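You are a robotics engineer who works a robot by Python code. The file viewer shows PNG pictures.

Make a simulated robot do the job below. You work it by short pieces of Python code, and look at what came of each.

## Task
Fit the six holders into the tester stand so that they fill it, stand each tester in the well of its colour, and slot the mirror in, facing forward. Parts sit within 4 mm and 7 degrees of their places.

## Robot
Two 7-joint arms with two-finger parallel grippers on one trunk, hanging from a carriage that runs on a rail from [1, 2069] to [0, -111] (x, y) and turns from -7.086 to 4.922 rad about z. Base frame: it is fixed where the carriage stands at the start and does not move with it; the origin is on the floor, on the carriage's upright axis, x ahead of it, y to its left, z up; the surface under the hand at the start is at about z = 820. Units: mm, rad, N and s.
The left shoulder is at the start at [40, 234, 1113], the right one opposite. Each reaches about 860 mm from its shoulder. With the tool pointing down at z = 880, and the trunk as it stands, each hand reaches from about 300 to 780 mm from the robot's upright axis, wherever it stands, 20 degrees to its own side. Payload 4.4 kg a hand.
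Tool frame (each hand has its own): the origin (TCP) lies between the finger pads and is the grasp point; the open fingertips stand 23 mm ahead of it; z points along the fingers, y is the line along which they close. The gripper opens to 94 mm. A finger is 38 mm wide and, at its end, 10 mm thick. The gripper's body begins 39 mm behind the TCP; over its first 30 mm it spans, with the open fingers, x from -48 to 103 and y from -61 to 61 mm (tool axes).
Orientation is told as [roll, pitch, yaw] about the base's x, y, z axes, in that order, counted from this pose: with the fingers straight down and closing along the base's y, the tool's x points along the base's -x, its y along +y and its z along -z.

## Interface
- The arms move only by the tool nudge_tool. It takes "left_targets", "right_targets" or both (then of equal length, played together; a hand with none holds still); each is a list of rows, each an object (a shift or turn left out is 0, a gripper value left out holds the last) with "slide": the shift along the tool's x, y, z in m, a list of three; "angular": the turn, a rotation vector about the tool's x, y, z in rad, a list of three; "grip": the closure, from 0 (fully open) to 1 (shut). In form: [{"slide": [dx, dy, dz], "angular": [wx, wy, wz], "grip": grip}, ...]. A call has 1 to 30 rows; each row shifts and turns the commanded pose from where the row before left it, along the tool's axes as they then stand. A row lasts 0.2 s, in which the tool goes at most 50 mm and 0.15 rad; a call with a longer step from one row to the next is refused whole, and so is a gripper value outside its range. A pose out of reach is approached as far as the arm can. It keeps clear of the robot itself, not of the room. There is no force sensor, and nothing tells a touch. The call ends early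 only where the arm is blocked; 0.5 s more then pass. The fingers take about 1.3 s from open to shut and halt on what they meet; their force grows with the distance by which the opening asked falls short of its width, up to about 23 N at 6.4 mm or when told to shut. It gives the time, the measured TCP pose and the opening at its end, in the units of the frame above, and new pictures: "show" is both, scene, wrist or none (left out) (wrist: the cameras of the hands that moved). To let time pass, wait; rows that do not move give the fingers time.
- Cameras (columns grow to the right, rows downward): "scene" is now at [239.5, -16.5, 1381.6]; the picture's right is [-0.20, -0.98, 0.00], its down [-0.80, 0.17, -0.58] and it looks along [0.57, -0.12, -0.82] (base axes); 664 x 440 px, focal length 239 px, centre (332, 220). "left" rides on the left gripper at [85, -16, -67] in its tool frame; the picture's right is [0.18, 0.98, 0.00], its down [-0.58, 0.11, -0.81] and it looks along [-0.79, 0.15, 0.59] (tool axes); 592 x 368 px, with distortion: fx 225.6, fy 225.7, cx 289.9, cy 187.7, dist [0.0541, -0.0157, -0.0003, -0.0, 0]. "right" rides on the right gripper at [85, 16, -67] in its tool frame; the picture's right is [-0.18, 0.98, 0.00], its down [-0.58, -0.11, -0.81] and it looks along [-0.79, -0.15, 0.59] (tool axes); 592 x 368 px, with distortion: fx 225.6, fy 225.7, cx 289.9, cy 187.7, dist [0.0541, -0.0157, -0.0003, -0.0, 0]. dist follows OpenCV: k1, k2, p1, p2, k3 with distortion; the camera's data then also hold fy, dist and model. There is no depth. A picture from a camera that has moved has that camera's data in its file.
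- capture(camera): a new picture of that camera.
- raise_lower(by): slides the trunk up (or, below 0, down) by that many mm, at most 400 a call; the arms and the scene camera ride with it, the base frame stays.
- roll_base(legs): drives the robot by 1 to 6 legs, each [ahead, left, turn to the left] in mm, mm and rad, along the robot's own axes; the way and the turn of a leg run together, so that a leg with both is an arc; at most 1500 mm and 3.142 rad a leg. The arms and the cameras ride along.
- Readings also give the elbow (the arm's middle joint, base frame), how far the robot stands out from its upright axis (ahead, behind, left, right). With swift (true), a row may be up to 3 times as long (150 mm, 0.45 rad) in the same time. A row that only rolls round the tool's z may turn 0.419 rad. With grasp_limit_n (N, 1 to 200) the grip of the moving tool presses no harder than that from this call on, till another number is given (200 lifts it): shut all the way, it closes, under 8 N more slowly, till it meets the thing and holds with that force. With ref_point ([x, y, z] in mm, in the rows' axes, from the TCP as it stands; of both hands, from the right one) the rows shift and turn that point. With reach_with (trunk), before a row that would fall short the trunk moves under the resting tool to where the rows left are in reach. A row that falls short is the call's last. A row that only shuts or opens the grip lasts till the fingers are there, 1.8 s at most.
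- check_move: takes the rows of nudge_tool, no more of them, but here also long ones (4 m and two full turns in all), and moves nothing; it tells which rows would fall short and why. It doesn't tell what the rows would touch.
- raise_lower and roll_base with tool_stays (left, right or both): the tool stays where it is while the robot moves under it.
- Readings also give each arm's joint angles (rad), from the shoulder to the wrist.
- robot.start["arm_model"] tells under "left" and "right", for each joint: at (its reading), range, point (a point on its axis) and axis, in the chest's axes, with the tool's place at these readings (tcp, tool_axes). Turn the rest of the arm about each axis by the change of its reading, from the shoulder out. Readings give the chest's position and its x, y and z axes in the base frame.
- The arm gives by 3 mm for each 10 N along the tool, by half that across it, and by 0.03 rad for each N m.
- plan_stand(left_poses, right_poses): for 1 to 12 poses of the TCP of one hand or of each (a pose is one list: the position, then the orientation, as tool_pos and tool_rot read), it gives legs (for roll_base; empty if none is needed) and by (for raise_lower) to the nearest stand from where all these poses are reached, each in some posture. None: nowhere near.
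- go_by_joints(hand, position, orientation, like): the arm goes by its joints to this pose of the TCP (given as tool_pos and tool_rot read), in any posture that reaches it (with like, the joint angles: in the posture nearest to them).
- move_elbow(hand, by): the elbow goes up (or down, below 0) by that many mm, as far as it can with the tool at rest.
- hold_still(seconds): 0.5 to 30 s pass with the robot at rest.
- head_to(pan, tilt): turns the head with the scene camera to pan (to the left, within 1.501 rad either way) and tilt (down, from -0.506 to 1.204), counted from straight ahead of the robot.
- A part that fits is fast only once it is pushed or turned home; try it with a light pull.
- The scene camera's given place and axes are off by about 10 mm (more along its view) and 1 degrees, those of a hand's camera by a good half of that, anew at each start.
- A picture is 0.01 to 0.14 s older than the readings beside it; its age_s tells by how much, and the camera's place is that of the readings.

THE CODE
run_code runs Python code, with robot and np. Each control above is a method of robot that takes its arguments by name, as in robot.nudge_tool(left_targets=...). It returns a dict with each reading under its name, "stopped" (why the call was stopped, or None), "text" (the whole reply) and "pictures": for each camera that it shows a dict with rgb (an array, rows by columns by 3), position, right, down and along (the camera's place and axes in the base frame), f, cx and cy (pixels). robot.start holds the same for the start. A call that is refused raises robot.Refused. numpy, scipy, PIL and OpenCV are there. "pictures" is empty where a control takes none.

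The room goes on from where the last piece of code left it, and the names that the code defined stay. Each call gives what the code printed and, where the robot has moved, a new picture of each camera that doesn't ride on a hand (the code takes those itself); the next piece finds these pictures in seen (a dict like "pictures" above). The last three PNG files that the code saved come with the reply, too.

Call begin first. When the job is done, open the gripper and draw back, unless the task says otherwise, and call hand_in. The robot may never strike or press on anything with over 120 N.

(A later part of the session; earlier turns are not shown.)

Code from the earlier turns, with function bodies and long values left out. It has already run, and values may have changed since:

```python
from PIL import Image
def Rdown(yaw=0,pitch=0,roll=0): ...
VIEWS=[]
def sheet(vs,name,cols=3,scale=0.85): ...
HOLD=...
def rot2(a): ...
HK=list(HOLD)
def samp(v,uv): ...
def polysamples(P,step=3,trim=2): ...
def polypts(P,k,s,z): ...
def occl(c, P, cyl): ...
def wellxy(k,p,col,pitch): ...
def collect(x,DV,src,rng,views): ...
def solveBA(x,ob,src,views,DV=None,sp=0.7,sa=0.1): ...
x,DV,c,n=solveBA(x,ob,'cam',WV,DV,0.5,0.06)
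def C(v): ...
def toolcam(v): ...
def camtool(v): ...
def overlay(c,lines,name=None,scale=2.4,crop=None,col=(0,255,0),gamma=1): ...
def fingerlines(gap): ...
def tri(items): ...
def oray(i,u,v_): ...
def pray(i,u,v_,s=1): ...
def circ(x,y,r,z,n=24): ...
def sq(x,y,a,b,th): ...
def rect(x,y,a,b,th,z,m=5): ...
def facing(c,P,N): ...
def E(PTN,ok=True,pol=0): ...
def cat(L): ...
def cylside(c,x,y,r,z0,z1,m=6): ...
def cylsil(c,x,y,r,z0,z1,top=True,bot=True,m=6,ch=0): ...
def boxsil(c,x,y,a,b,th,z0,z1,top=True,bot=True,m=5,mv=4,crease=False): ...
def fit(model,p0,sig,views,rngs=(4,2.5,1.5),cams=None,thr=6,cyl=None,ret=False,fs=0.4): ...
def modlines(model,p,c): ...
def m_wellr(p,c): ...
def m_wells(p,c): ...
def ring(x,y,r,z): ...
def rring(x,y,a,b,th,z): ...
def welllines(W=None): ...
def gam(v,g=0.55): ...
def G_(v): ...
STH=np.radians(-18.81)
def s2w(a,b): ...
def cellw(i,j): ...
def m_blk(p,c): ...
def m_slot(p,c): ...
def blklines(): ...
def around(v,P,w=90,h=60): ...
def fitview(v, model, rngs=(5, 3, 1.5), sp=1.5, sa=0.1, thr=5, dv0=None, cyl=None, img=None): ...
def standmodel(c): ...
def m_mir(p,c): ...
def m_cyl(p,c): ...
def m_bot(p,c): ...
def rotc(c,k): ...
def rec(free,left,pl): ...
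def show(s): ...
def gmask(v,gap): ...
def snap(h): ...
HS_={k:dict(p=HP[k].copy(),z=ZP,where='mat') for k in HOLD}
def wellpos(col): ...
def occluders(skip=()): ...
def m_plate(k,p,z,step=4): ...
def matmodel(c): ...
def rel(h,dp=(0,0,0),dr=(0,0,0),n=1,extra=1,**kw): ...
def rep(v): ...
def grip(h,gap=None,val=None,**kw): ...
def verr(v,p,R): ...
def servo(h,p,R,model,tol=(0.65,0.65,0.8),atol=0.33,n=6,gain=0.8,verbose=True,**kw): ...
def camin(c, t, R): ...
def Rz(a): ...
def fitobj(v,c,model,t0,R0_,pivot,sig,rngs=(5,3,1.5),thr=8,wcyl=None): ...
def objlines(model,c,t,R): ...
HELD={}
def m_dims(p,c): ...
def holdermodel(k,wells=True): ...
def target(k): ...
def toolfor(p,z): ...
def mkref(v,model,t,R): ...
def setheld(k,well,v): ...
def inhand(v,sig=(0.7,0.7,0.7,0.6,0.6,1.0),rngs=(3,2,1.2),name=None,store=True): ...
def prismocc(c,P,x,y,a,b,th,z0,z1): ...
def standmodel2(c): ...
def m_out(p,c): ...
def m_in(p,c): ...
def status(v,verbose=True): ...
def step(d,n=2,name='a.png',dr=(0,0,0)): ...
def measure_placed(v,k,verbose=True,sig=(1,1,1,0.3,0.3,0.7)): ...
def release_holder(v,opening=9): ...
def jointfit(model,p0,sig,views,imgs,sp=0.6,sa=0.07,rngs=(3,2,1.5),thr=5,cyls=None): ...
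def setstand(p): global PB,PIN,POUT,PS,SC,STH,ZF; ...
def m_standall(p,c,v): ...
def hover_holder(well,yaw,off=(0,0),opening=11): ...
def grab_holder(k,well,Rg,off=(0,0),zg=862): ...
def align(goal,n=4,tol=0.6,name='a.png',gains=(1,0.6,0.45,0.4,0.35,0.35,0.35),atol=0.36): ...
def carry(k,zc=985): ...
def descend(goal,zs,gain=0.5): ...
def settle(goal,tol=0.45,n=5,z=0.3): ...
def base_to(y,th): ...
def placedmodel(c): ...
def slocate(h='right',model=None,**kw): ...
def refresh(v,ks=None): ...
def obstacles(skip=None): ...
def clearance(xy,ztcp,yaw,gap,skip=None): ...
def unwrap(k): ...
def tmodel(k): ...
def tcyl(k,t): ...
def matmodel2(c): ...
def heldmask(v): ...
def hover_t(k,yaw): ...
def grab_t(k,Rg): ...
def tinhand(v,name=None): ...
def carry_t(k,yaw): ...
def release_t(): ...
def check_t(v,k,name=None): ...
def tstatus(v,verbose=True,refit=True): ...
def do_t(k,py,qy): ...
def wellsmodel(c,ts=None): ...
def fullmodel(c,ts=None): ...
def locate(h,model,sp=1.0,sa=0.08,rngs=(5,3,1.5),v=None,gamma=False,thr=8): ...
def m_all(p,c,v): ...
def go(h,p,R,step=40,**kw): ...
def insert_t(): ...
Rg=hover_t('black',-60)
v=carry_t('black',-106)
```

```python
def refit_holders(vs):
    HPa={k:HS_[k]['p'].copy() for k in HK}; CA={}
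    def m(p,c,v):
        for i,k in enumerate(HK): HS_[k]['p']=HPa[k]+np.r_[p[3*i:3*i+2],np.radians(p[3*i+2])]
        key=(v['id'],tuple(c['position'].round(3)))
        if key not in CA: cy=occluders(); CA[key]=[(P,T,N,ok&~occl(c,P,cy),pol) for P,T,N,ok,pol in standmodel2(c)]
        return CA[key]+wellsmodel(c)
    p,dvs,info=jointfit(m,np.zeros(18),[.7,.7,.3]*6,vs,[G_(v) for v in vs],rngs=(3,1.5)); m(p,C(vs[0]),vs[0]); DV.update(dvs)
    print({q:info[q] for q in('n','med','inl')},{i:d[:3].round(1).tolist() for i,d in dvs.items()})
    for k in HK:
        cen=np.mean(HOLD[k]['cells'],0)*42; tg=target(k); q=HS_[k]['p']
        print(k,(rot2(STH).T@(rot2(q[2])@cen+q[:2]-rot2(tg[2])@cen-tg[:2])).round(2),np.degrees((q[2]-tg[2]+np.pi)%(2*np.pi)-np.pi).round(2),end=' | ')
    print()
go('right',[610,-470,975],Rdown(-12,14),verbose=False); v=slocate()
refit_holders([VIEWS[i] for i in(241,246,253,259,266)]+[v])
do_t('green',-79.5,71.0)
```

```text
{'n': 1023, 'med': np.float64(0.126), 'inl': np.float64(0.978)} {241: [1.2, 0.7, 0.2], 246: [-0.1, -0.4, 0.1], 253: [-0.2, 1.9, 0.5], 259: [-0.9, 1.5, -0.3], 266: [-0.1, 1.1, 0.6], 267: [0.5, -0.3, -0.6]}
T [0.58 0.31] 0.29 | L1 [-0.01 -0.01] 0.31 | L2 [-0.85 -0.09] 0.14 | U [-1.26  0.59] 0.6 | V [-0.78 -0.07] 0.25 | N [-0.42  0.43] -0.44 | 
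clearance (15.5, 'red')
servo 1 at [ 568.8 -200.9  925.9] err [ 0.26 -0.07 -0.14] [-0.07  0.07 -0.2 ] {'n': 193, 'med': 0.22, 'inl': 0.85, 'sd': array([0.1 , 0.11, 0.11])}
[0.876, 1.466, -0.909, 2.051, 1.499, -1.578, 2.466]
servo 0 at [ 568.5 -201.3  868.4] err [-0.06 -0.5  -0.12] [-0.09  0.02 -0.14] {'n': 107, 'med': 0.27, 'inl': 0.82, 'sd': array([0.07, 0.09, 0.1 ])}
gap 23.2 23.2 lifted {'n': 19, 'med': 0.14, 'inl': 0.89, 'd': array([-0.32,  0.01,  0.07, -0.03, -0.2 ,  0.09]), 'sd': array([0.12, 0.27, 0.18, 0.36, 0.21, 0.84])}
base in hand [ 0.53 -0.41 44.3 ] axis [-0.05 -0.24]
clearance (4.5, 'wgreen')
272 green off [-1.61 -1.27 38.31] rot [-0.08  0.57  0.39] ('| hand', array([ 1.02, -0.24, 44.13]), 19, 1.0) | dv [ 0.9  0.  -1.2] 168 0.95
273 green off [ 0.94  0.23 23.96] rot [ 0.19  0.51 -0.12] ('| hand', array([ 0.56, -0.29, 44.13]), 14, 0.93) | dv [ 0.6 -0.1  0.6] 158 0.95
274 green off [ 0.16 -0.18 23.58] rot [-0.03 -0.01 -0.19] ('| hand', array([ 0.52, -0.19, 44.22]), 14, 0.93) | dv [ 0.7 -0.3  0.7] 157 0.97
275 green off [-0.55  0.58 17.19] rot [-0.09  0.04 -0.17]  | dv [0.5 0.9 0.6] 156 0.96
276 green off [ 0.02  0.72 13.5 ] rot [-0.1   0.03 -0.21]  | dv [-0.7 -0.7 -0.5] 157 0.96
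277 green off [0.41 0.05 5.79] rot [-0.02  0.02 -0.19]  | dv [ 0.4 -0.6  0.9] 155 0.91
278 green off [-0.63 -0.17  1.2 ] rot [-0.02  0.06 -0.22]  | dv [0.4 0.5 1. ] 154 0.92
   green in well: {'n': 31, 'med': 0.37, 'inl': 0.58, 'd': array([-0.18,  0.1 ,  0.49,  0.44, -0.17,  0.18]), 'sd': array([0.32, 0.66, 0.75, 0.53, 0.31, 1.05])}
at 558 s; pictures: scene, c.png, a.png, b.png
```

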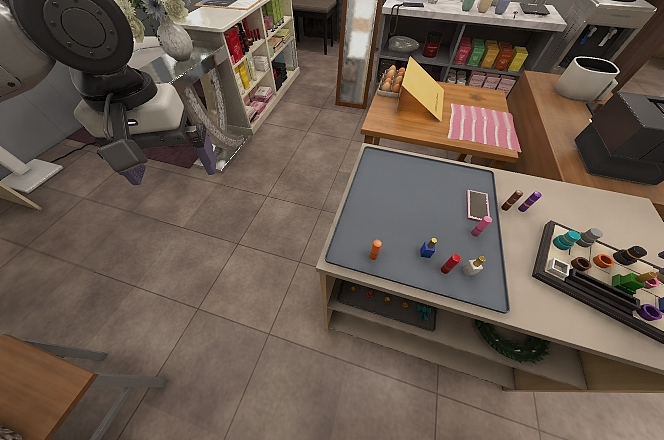

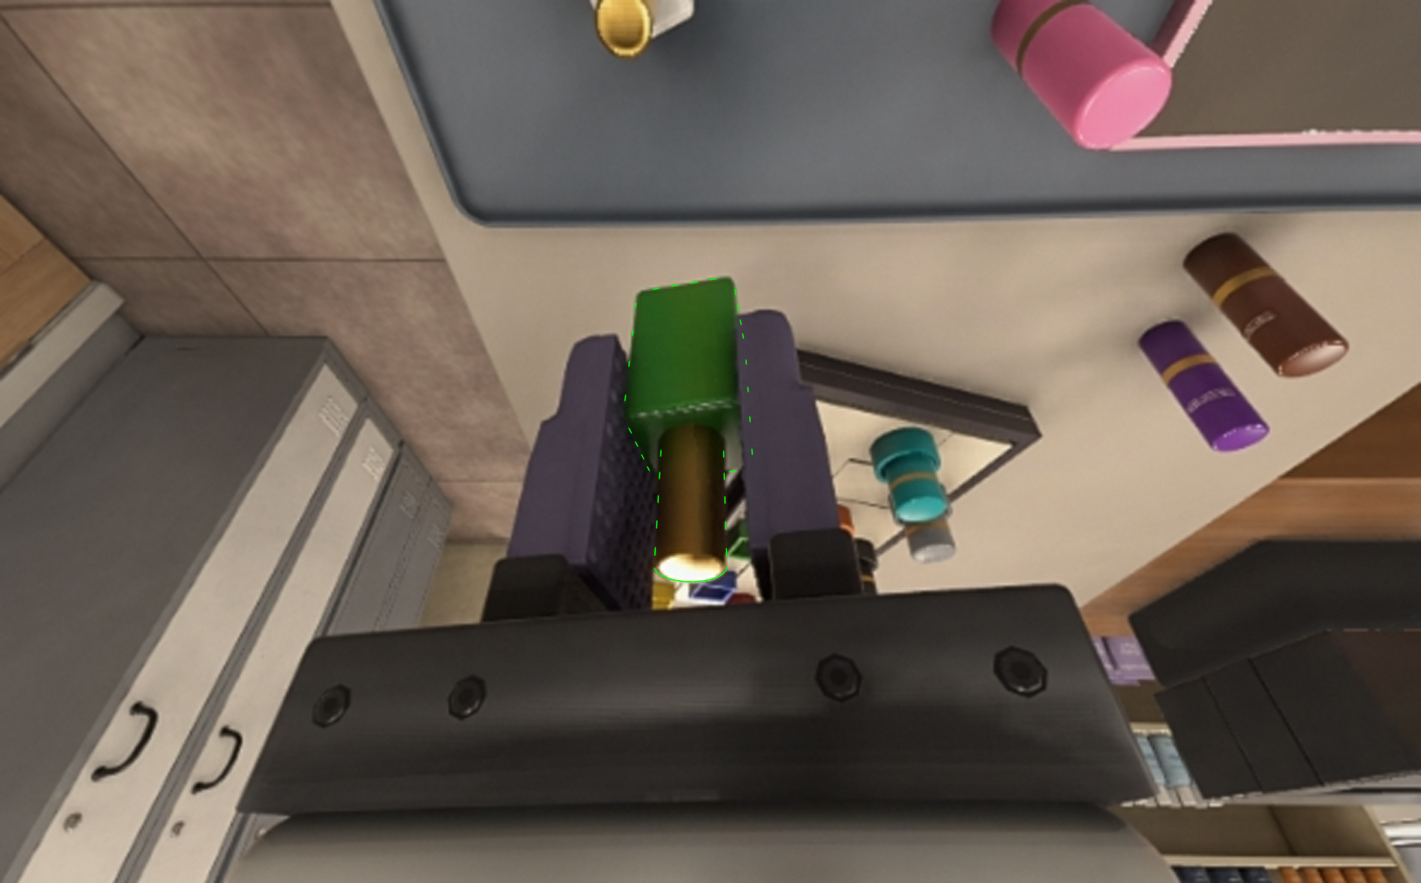

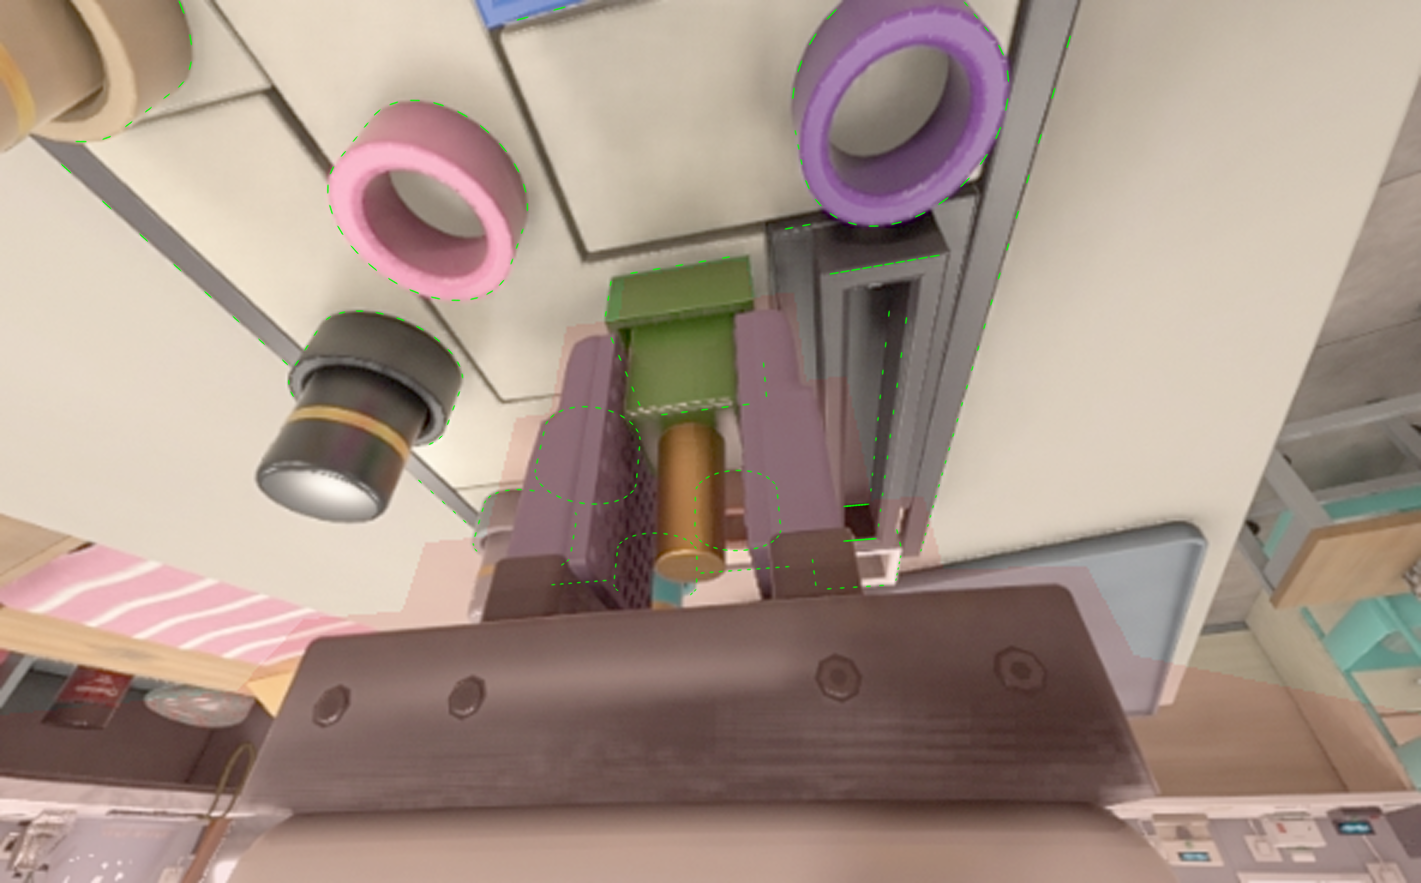

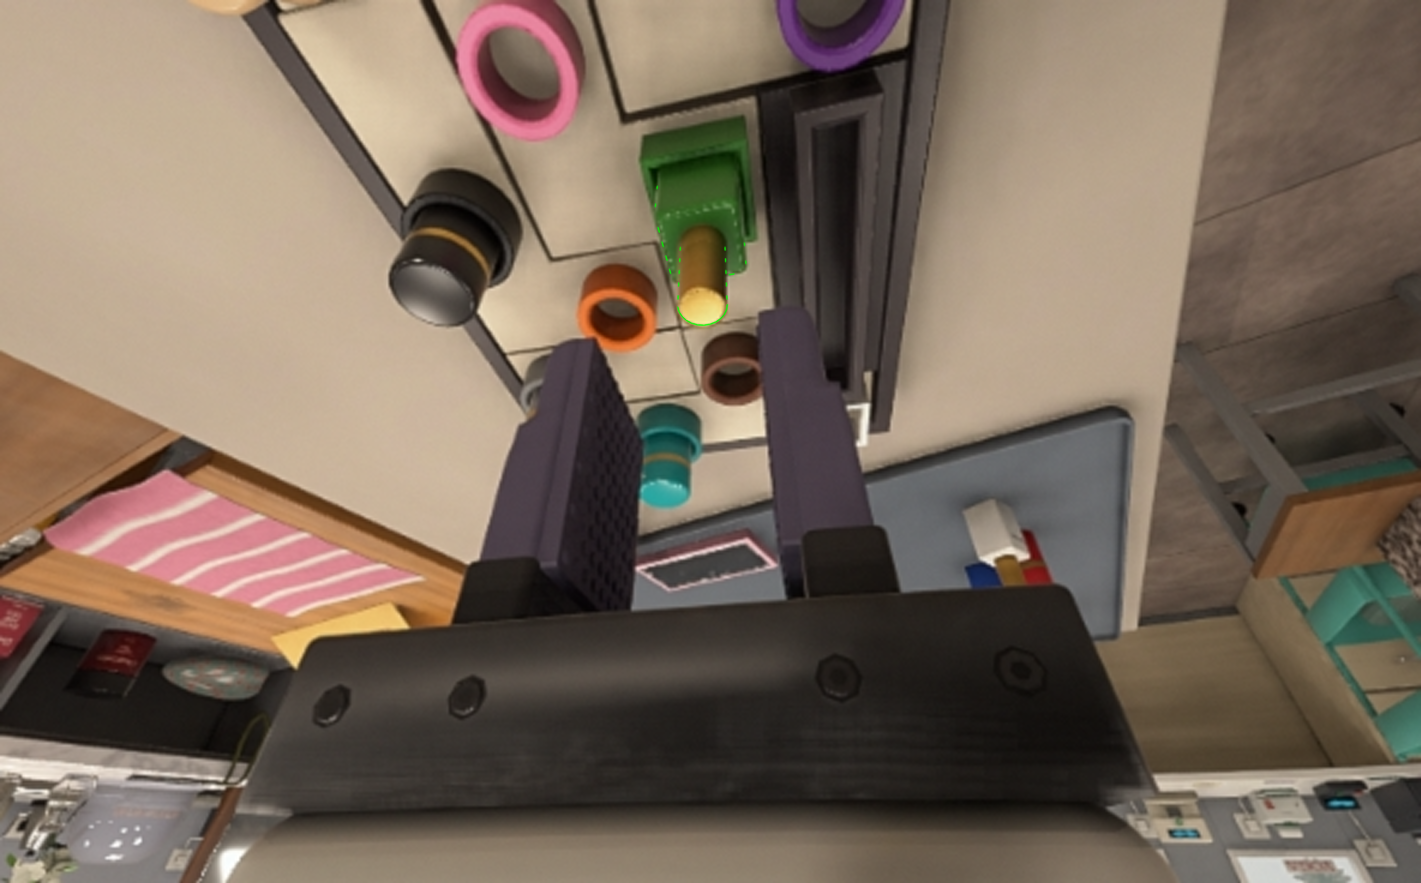

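```python
def do_t(k,py,qy):
    Rg=hover_t(k,py); grab_t(k,Rg); A=np.array(Image.open('a.png'))
    v=carry_t(k,qy)
    if np.abs(v['e'][:2]).max()>1.3: raise RuntimeError('not aligned')
    if not insert_t(): raise RuntimeError('touch')
    B=np.array(Image.open('a.png')); release_t(); Cc=np.array(Image.open('b.png'))
    return [A[100:700,350:1050],B[100:700,350:1050],Cc[0:600,350:1050]]
ims=do_t('white',-67.5,71.4)
ims+=do_t('blue',-81.7,-18.2)
sheet(ims,'c.png',3,0.7)
```

```text
clearance (15.5, 'red')
servo 1 at [ 553.4 -153.5  926.7] err [ 0.71 -0.59  0.72] [-0.06  0.24  0.18] {'n': 205, 'med': 0.18, 'inl': 0.94, 'sd': array([0.09, 0.12, 0.18])}
[0.846, 1.339, -0.838, 2.1, 1.454, -1.67, 2.388]
servo 1 at [ 552.9 -153.2  868.2] err [ 0.2  -0.27 -0.26] [-0.08  0.16 -0.15] {'n': 101, 'med': 0.3, 'inl': 0.85, 'sd': array([0.05, 0.11, 0.12])}
gap 23.4 23.4 lifted {'n': 20, 'med': 0.21, 'inl': 0.95, 'd': array([-0.13, -0.16,  0.38,  0.17, -0.37,  0.13]), 'sd': array([0.12, 0.27, 0.18, 0.36, 0.24, 0.83])}
base in hand [ 0.27 -0.13 43.86] axis [-0.18 -0.55]
clearance (4.5, 'wwhite')
285 white off [-1.2   0.04 37.6 ] rot [ 0.23  0.37 -0.03] ('| hand', array([ 0.16, -0.29, 43.99]), 19, 1.0) | dv [ 1.1  0.3 -1.1] 131 0.95
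286 white off [ 0.03  0.52 23.78] rot [ 0.27  0.63 -0.  ] ('| hand', array([ 0.11, -0.  , 44.01]), 20, 1.0) | dv [ 0.3 -0.9 -0.4] 127 0.97
287 white off [-0.02  0.58 19.01] rot [0.24 0.6  0.  ]  | dv [ 1.3 -0.8  0.5] 127 0.96
288 white off [ 0.9   0.64 12.26] rot [0.21 0.65 0.06]  | dv [ 0.2 -0.3 -0.3] 126 0.91
289 white off [-0.3  -0.75  6.44] rot [0.21 0.58 0.09]  | dv [ 0.6 -0.5  0.1] 126 0.79
290 white off [ 0.1  -0.47  1.31] rot [0.22 0.62 0.07]  | dv [0.9 1.7 0.7] 121 0.79
   white in well: {'n': 31, 'med': 0.29, 'inl': 0.87, 'd': array([0.22, 1.11, 0.44, 0.21, 0.29, 0.35]), 'sd': array([0.66, 0.32, 0.71, 0.32, 0.54, 0.96])}
clearance (10.2, 'red')
servo 0 at [570.2 -47.  927. ] err [0.66 0.86 1.02] [-0.06 -0.14  0.06] {'n': 155, 'med': 0.17, 'inl': 0.92, 'sd': array([0.16, 0.2 , 0.25])}
[1.072, 1.037, -1.007, 1.974, 1.388, -1.78, 2.787]
servo 1 at [569.9 -47.5 868.2] err [ 0.33  0.32 -0.26] [-0.08 -0.25  0.12] {'n': 73, 'med': 0.24, 'inl': 0.88, 'sd': array([0.14, 0.39, 0.22])}
gap 23.3 23.3 lifted {'n': 19, 'med': 0.24, 'inl': 0.95, 'd': array([-0.5 , -0.52,  0.16, -0.33,  0.03,  0.38]), 'sd': array([0.13, 0.27, 0.18, 0.36, 0.26, 0.85])}
base in hand [-0.88 -0.72 44.08] axis [0.21 0.26]
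clearance (4.5, 'wblue')
296 blue off [ 1.94  1.5  38.77] rot [0.08 0.52 0.22] ('| hand', array([-0.24, -0.26, 43.95]), 18, 1.0) | dv [ 0.  -1.2 -0.2] 190 0.95
297 blue off [ 1.74 -0.39 23.88] rot [ 0.16 -0.45  0.26] ('| hand', array([-1.04, -0.2 , 44.02]), 19, 0.95) | dv [-0.3 -0.1  0.6] 162 0.9
298 blue off [-0.25 -1.07 22.72] rot [ 0.17 -0.4   0.26] ('| hand', array([-1.03, -0.24, 44.01]), 19, 1.0) | dv [-1.  -0.1  0.3] 158 0.9
299 blue off [-0.24 -1.1  22.74] rot [ 0.16 -0.42  0.28] ('| hand', array([-1.05, -0.23, 44.03]), 19, 1.0) | dv [-1.  -0.1  0.3] 157 0.89
300 blue off [-0.21 -1.05 22.75] rot [ 0.17 -0.41  0.3 ] ('| hand', array([-1.04, -0.24, 44.  ]), 18, 1.0) | dv [-1.  -0.1  0.3] 156 0.9
301 blue off [ 0.69 -0.1  17.84] rot [ 0.13 -0.39  0.27]  | dv [-1.  -0.3 -0.5] 151 0.87
302 blue off [-0.4   0.04 13.13] rot [ 0.15 -0.41  0.24]  | dv [-0.4  0.3  0.5] 153 0.84
303 blue off [-0.15  0.15  6.95] rot [ 0.15 -0.4   0.28]  | dv [ 0.3  0.6 -0.2] 140 0.86
304 blue off [-0.33  0.09  1.14] rot [ 0.19 -0.49  0.25]  | dv [ 0.2  0.8 -0.2] 136 0.88
   blue in well: {'n': 31, 'med': 0.67, 'inl': 0.52, 'd': array([-0.76,  0.71,  0.7 ,  0.01,  0.27,  0.45]), 'sd': array([0.31, 0.64, 0.74, 0.52, 0.3 , 1.03])}
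at 618 s; pictures: scene, a.png, b.png, c.png
```

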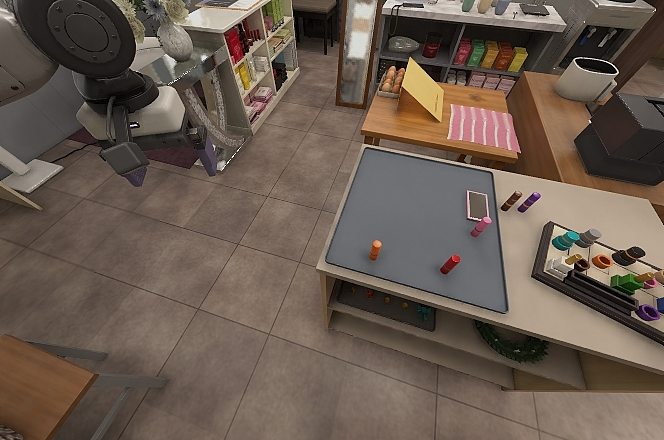

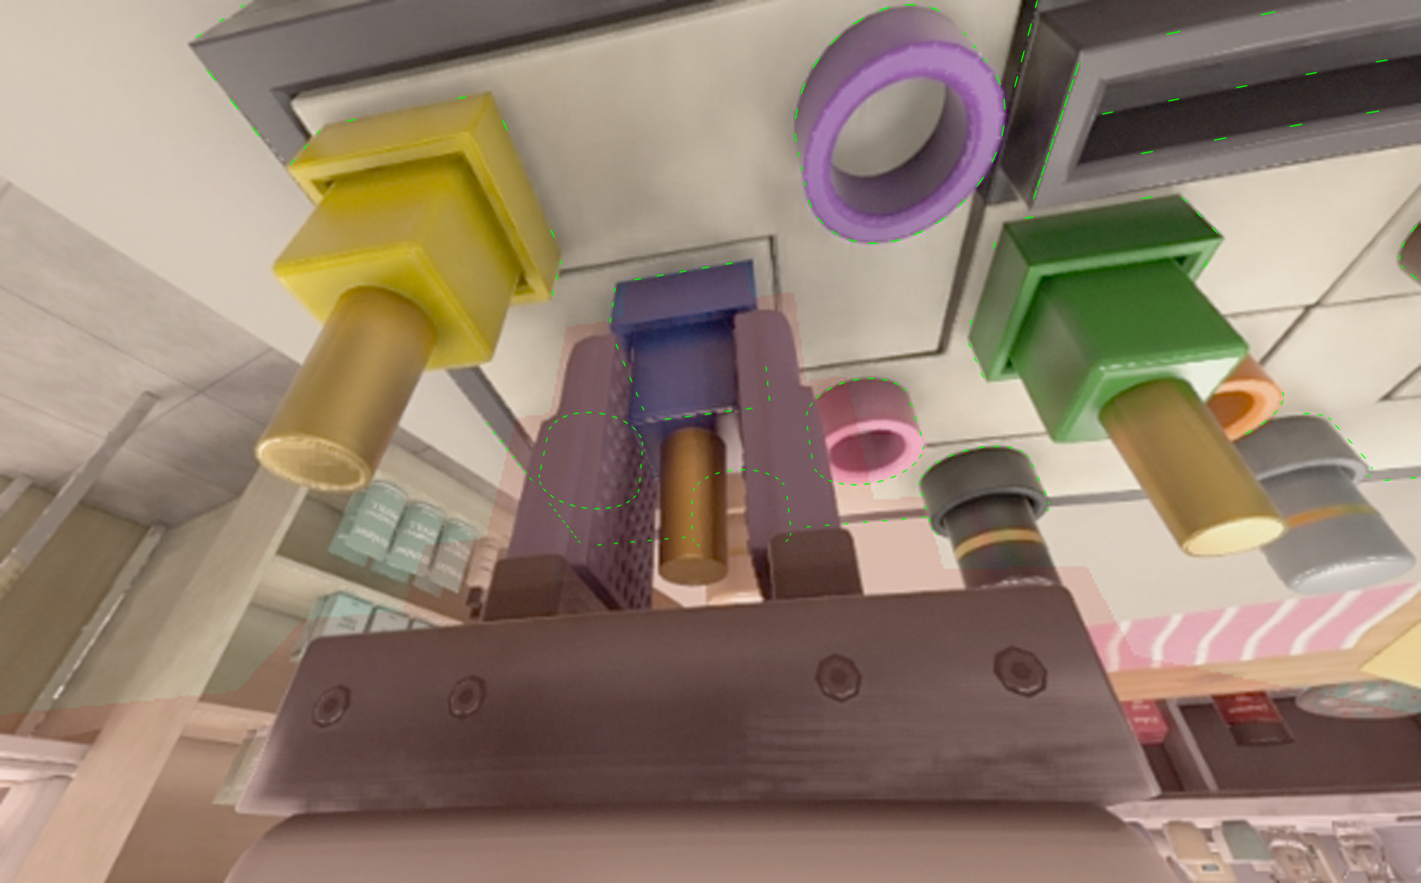

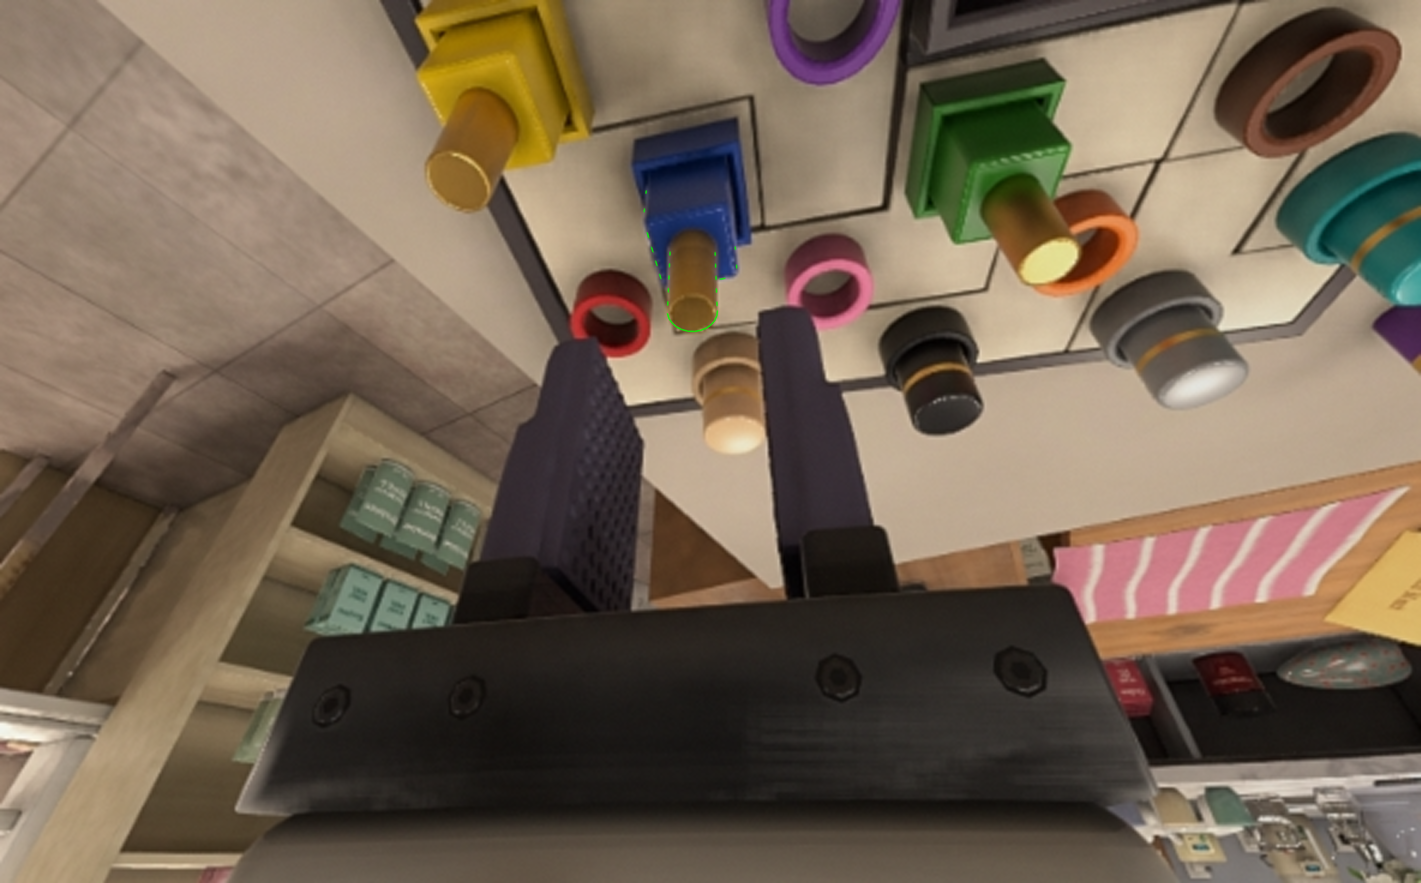

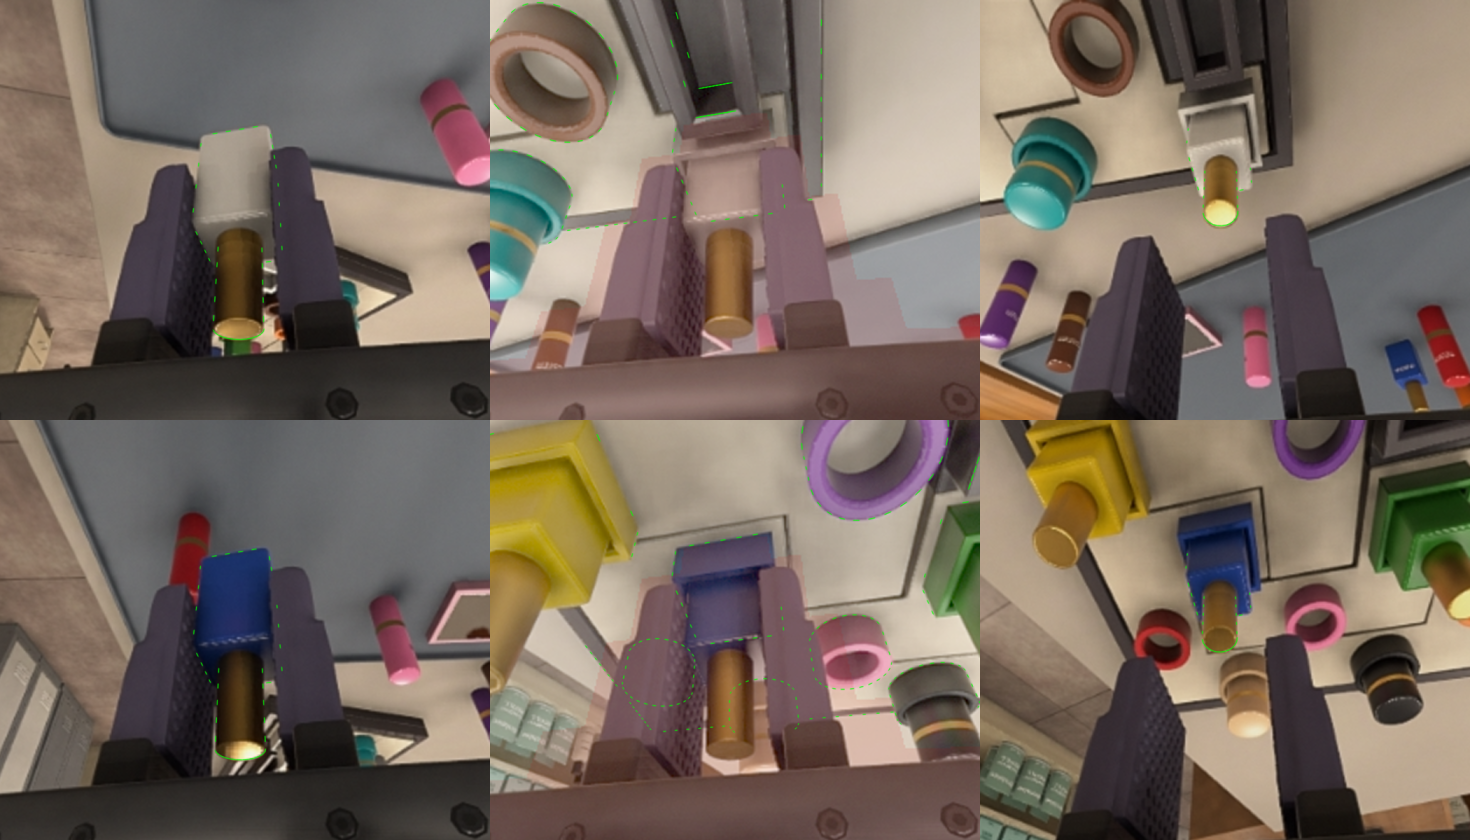

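```python
ims=do_t('red',-30,5)
sheet(ims,'c.png',3,0.7)
```

```text
clearance (83.0, 'orange')
servo 1 at [537.3 -98.1 925.9] err [-0.32 -0.32 -0.06] [-0.14 -0.16 -0.18] {'n': 63, 'med': 0.11, 'inl': 0.98, 'sd': array([0.22, 0.23, 0.28])}
[1.014, 1.211, -0.986, 2.133, 1.438, -1.721, 1.897]
servo 1 at [538.  -98.  892.6] err [ 0.37 -0.17 -0.42] [-0.16 -0.15 -0.18] {'n': 54, 'med': 0.11, 'inl': 0.96, 'sd': array([0.19, 0.2 , 0.21])}
gap 19.0 19.0 lifted {'n': 23, 'med': 0.05, 'inl': 1.0, 'd': array([-0.13, -0.42,  0.18,  0.1 ,  0.01,  0.  ]), 'sd': array([0.27, 0.3 , 0.21, 0.31, 0.27, 0.01])}
base in hand [ 0.61 -0.55 68.4 ] axis [-0.27 -0.14]
clearance (17.9, 'blue')
311 red off [-0.05 -0.34 39.19] rot [0.02 0.32 0.  ] ('| hand', array([ 0.77, -0.75, 68.5 ]), 21, 0.95) | dv [-0.3  0.2  0.1] 181 0.96
312 red off [-0.18  0.5  24.82] rot [0.35 0.4  0.  ] ('| hand', array([ 0.89, -0.61, 68.4 ]), 23, 1.0) | dv [ 1.7 -1.1 -0.1] 183 0.96
313 red off [-1.57  1.03 19.23] rot [0.35 0.44 0.  ]  | dv [-0.6 -1.6 -0.7] 181 0.96
314 red off [-0.69  0.34 12.13] rot [0.4  0.42 0.  ]  | dv [-0.3 -0.6 -0. ] 176 0.89
315 red off [-0.21 -0.36  6.22] rot [0.37 0.42 0.  ]  | dv [ 0.5 -0.2  0.6] 170 0.9
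316 red off [-0.31 -0.47  0.78] rot [0.41 0.42 0.  ]  | dv [-0.1 -1.2  0. ] 167 0.9
   red in well: {'n': 29, 'med': 0.12, 'inl': 0.9, 'd': array([-0.64, -0.3 ,  0.28,  0.15,  0.14, -0.  ]), 'sd': array([0.28, 0.64, 0.6 , 0.59, 0.29, 0.01])}
at 645 s; pictures: scene, a.png, b.png, c.png
```

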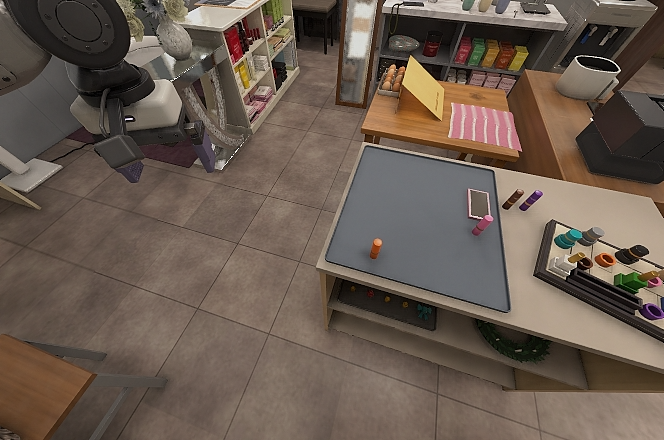

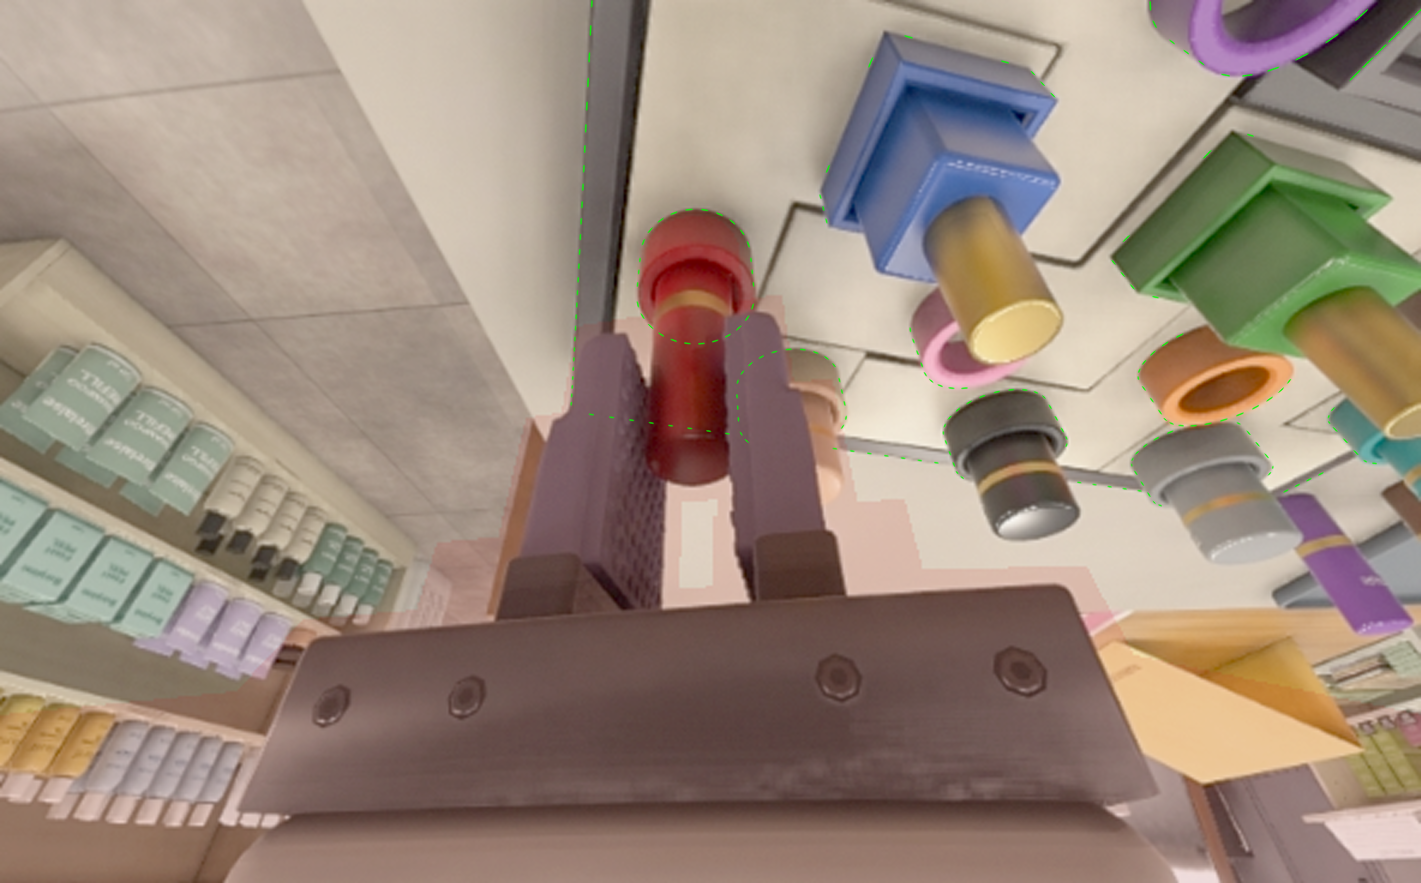

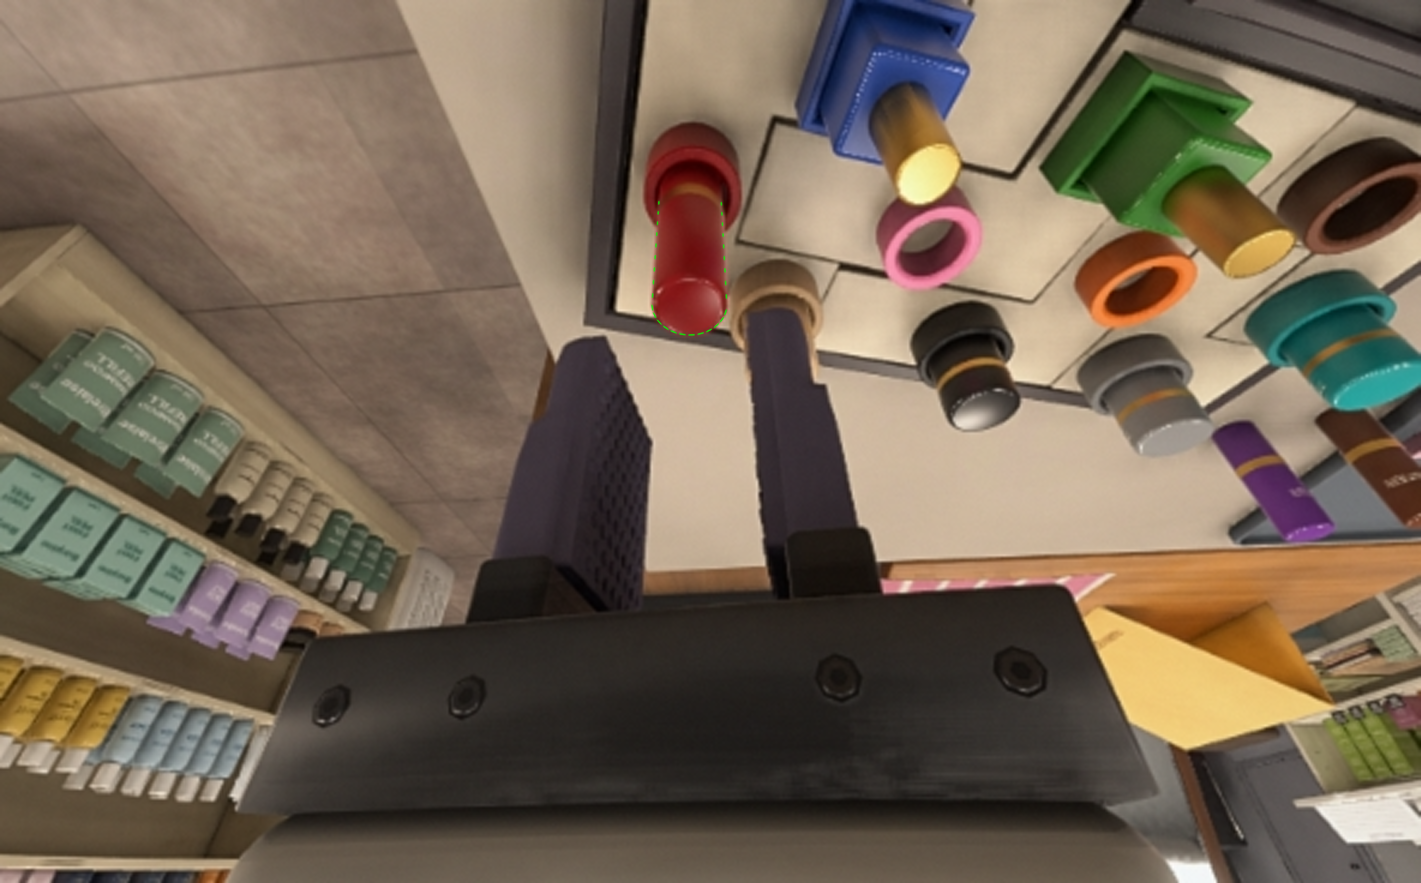

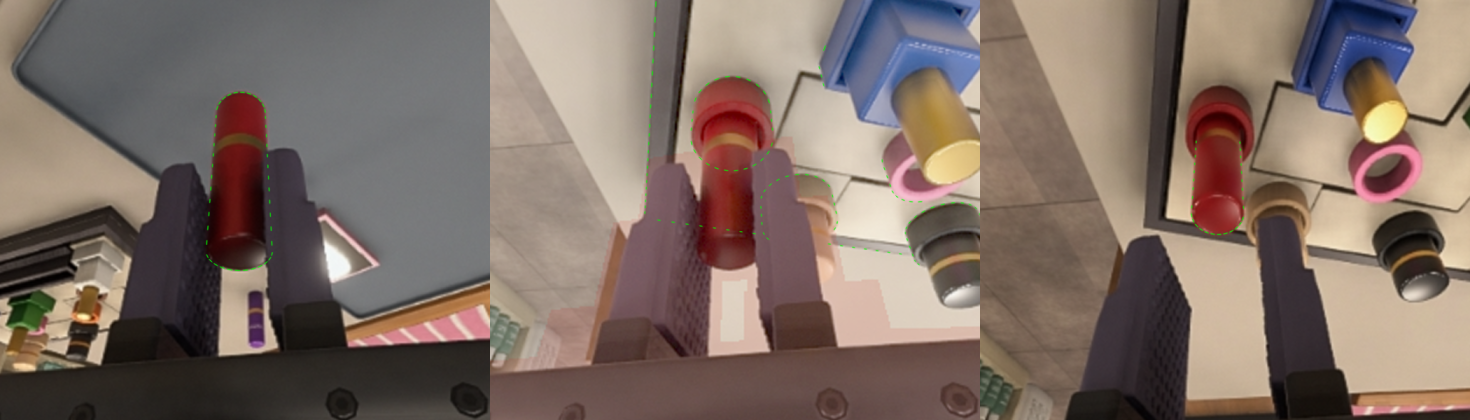

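```python
ims=do_t('orange',50,-19)
ims+=do_t('pink',0,-19)
sheet(ims,'c.png',3,0.7)
```

```text
clearance (99, None)
servo 1 at [520.6  77.7 926.3] err [-0.76  0.61  0.33] [ 0.12  0.18 -0.21] {'n': 45, 'med': 0.14, 'inl': 1.0, 'sd': array([0.29, 0.25, 0.28])}
[1.319, 0.761, -1.314, 1.925, 1.431, -1.707, 0.777]
servo 1 at [521.   77.5 893.1] err [-0.41  0.41  0.09] [ 0.07  0.2  -0.11] {'n': 40, 'med': 0.12, 'inl': 0.95, 'sd': array([0.24, 0.23, 0.2 ])}
gap 19.1 19.1 lifted {'n': 22, 'med': 0.09, 'inl': 1.0, 'd': array([ 0.44, -0.31,  0.04, -0.07, -0.13,  0.  ]), 'sd': array([0.31, 0.27, 0.22, 0.29, 0.3 , 0.01])}
base in hand [-0.11 -0.87 69.04] axis [0.1  0.34]
clearance (15.3, 'green')
323 orange off [ 1.21  1.22 38.73] rot [-0.02  0.3   0.  ] ('| hand', array([-0.  , -0.52, 69.  ]), 20, 0.9) | dv [-0.1  0.2  0.5] 187 0.97
324 orange off [ 0.74 -1.24 24.76] rot [0.02 0.33 0.  ] ('| hand', array([-0.  , -0.5 , 68.98]), 21, 0.95) | dv [-1.1 -0.1 -0.4] 185 0.96
325 orange off [-0.55 -0.65 22.67] rot [-0.05  0.33  0.  ] ('| hand', array([ 0.05, -0.57, 68.96]), 21, 0.81) | dv [-1.3 -0.2  0.8] 186 0.97
326 orange off [ 0.35  0.12 18.53] rot [-0.05  0.31  0.  ]  | dv [-1.   0.8 -0.2] 183 0.97
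327 orange off [ 0.11  0.22 12.2 ] rot [-0.03  0.27  0.  ]  | dv [-1.3 -1.   1. ] 178 0.98
328 orange off [-0.61 -0.49  6.08] rot [0.   0.29 0.  ]  | dv [-1.2  0.9 -0.2] 176 0.97
329 orange off [-0.64 -0.44  1.23] rot [0.   0.29 0.  ]  | dv [-2.  -0.   0.9] 172 0.98
   orange in well: {'n': 30, 'med': 0.25, 'inl': 0.9, 'd': array([ 0.22, -0.45,  0.21,  0.3 ,  0.18,  0.  ]), 'sd': array([0.64, 0.3 , 0.63, 0.31, 0.59, 0.01])}
clearance (83.3, 'brown')
servo 1 at [ 670.9 -172.2  926.1] err [-0.74 -0.39  0.07] [ 0.31 -0.    0.05] {'n': 49, 'med': 0.31, 'inl': 0.86, 'sd': array([0.45, 0.21, 0.48])}
[1.178, 1.234, -1.131, 1.656, 1.454, -1.644, 0.902]
servo 1 at [ 671.  -172.   892.9] err [-0.64 -0.22 -0.05] [ 0.27  0.08 -0.05] {'n': 43, 'med': 0.24, 'inl': 0.91, 'sd': array([0.4 , 0.18, 0.31])}
gap 19.0 19.0 lifted {'n': 20, 'med': 0.21, 'inl': 1.0, 'd': array([-0.25, -0.21,  0.07, -0.3 ,  0.5 , -0.  ]), 'sd': array([0.33, 0.26, 0.25, 0.31, 0.33, 0.01])}
base in hand [-0.   -0.7  68.88] axis [-0.42  0.57]
clearance (15.3, 'green')
336 pink off [-1.64  0.21 37.34] rot [-0.23  0.04  0.  ] ('| hand', array([-0.11, -0.32, 69.04]), 22, 0.82) | dv [-0.9  0.1  1.4] 149 0.98
337 pink off [ 0.36 -1.68 25.07] rot [-0.26  0.1   0.  ] ('| hand', array([-0.05, -0.41, 69.03]), 21, 0.86) | dv [-0.7  0.2  0.5] 145 0.96
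338 pink off [ 0.9  -0.5  22.99] rot [-0.35  0.22  0.  ] ('| hand', array([-0.02, -0.46, 69.02]), 22, 0.91) | dv [ 0.1 -0.2 -0.6] 140 0.99
339 pink off [ 0.52  1.04 23.88] rot [-0.27  0.19  0.  ] ('| hand', array([ 0.  , -0.46, 69.01]), 23, 0.83) | dv [-0.1 -0.2 -0.2] 143 0.98
340 pink off [-0.38  0.87 22.75] rot [-0.34  0.14  0.  ] ('| hand', array([-0.05, -0.41, 69.04]), 22, 0.86) | dv [-1.6 -0.6  1.2] 145 0.98
341 pink off [-0.56  0.79 18.93] rot [-0.3   0.27  0.  ]  | dv [-1.2  0.5  0.5] 139 0.96
342 pink off [ 0.52  0.19 10.25] rot [-0.31  0.18  0.  ]  | dv [-0.2 -0.8  0.3] 133 0.98
343 pink off [-0.51 -0.21  7.8 ] rot [-0.28  0.2   0.  ]  | dv [-1.8 -0.1  0. ] 137 0.98
344 pink off [ 0.05 -0.59  0.99] rot [-0.34  0.14  0.  ]  | dv [-0.9 -0.3 -0.4] 129 0.95
   pink in well: {'n': 30, 'med': 0.28, 'inl': 0.77, 'd': array([ 0.11, -0.76,  0.52,  0.04,  0.25, -0.  ]), 'sd': array([0.65, 0.3 , 0.69, 0.3 , 0.6 , 0.01])}
at 702 s; pictures: scene, a.png, b.png, c.png
```

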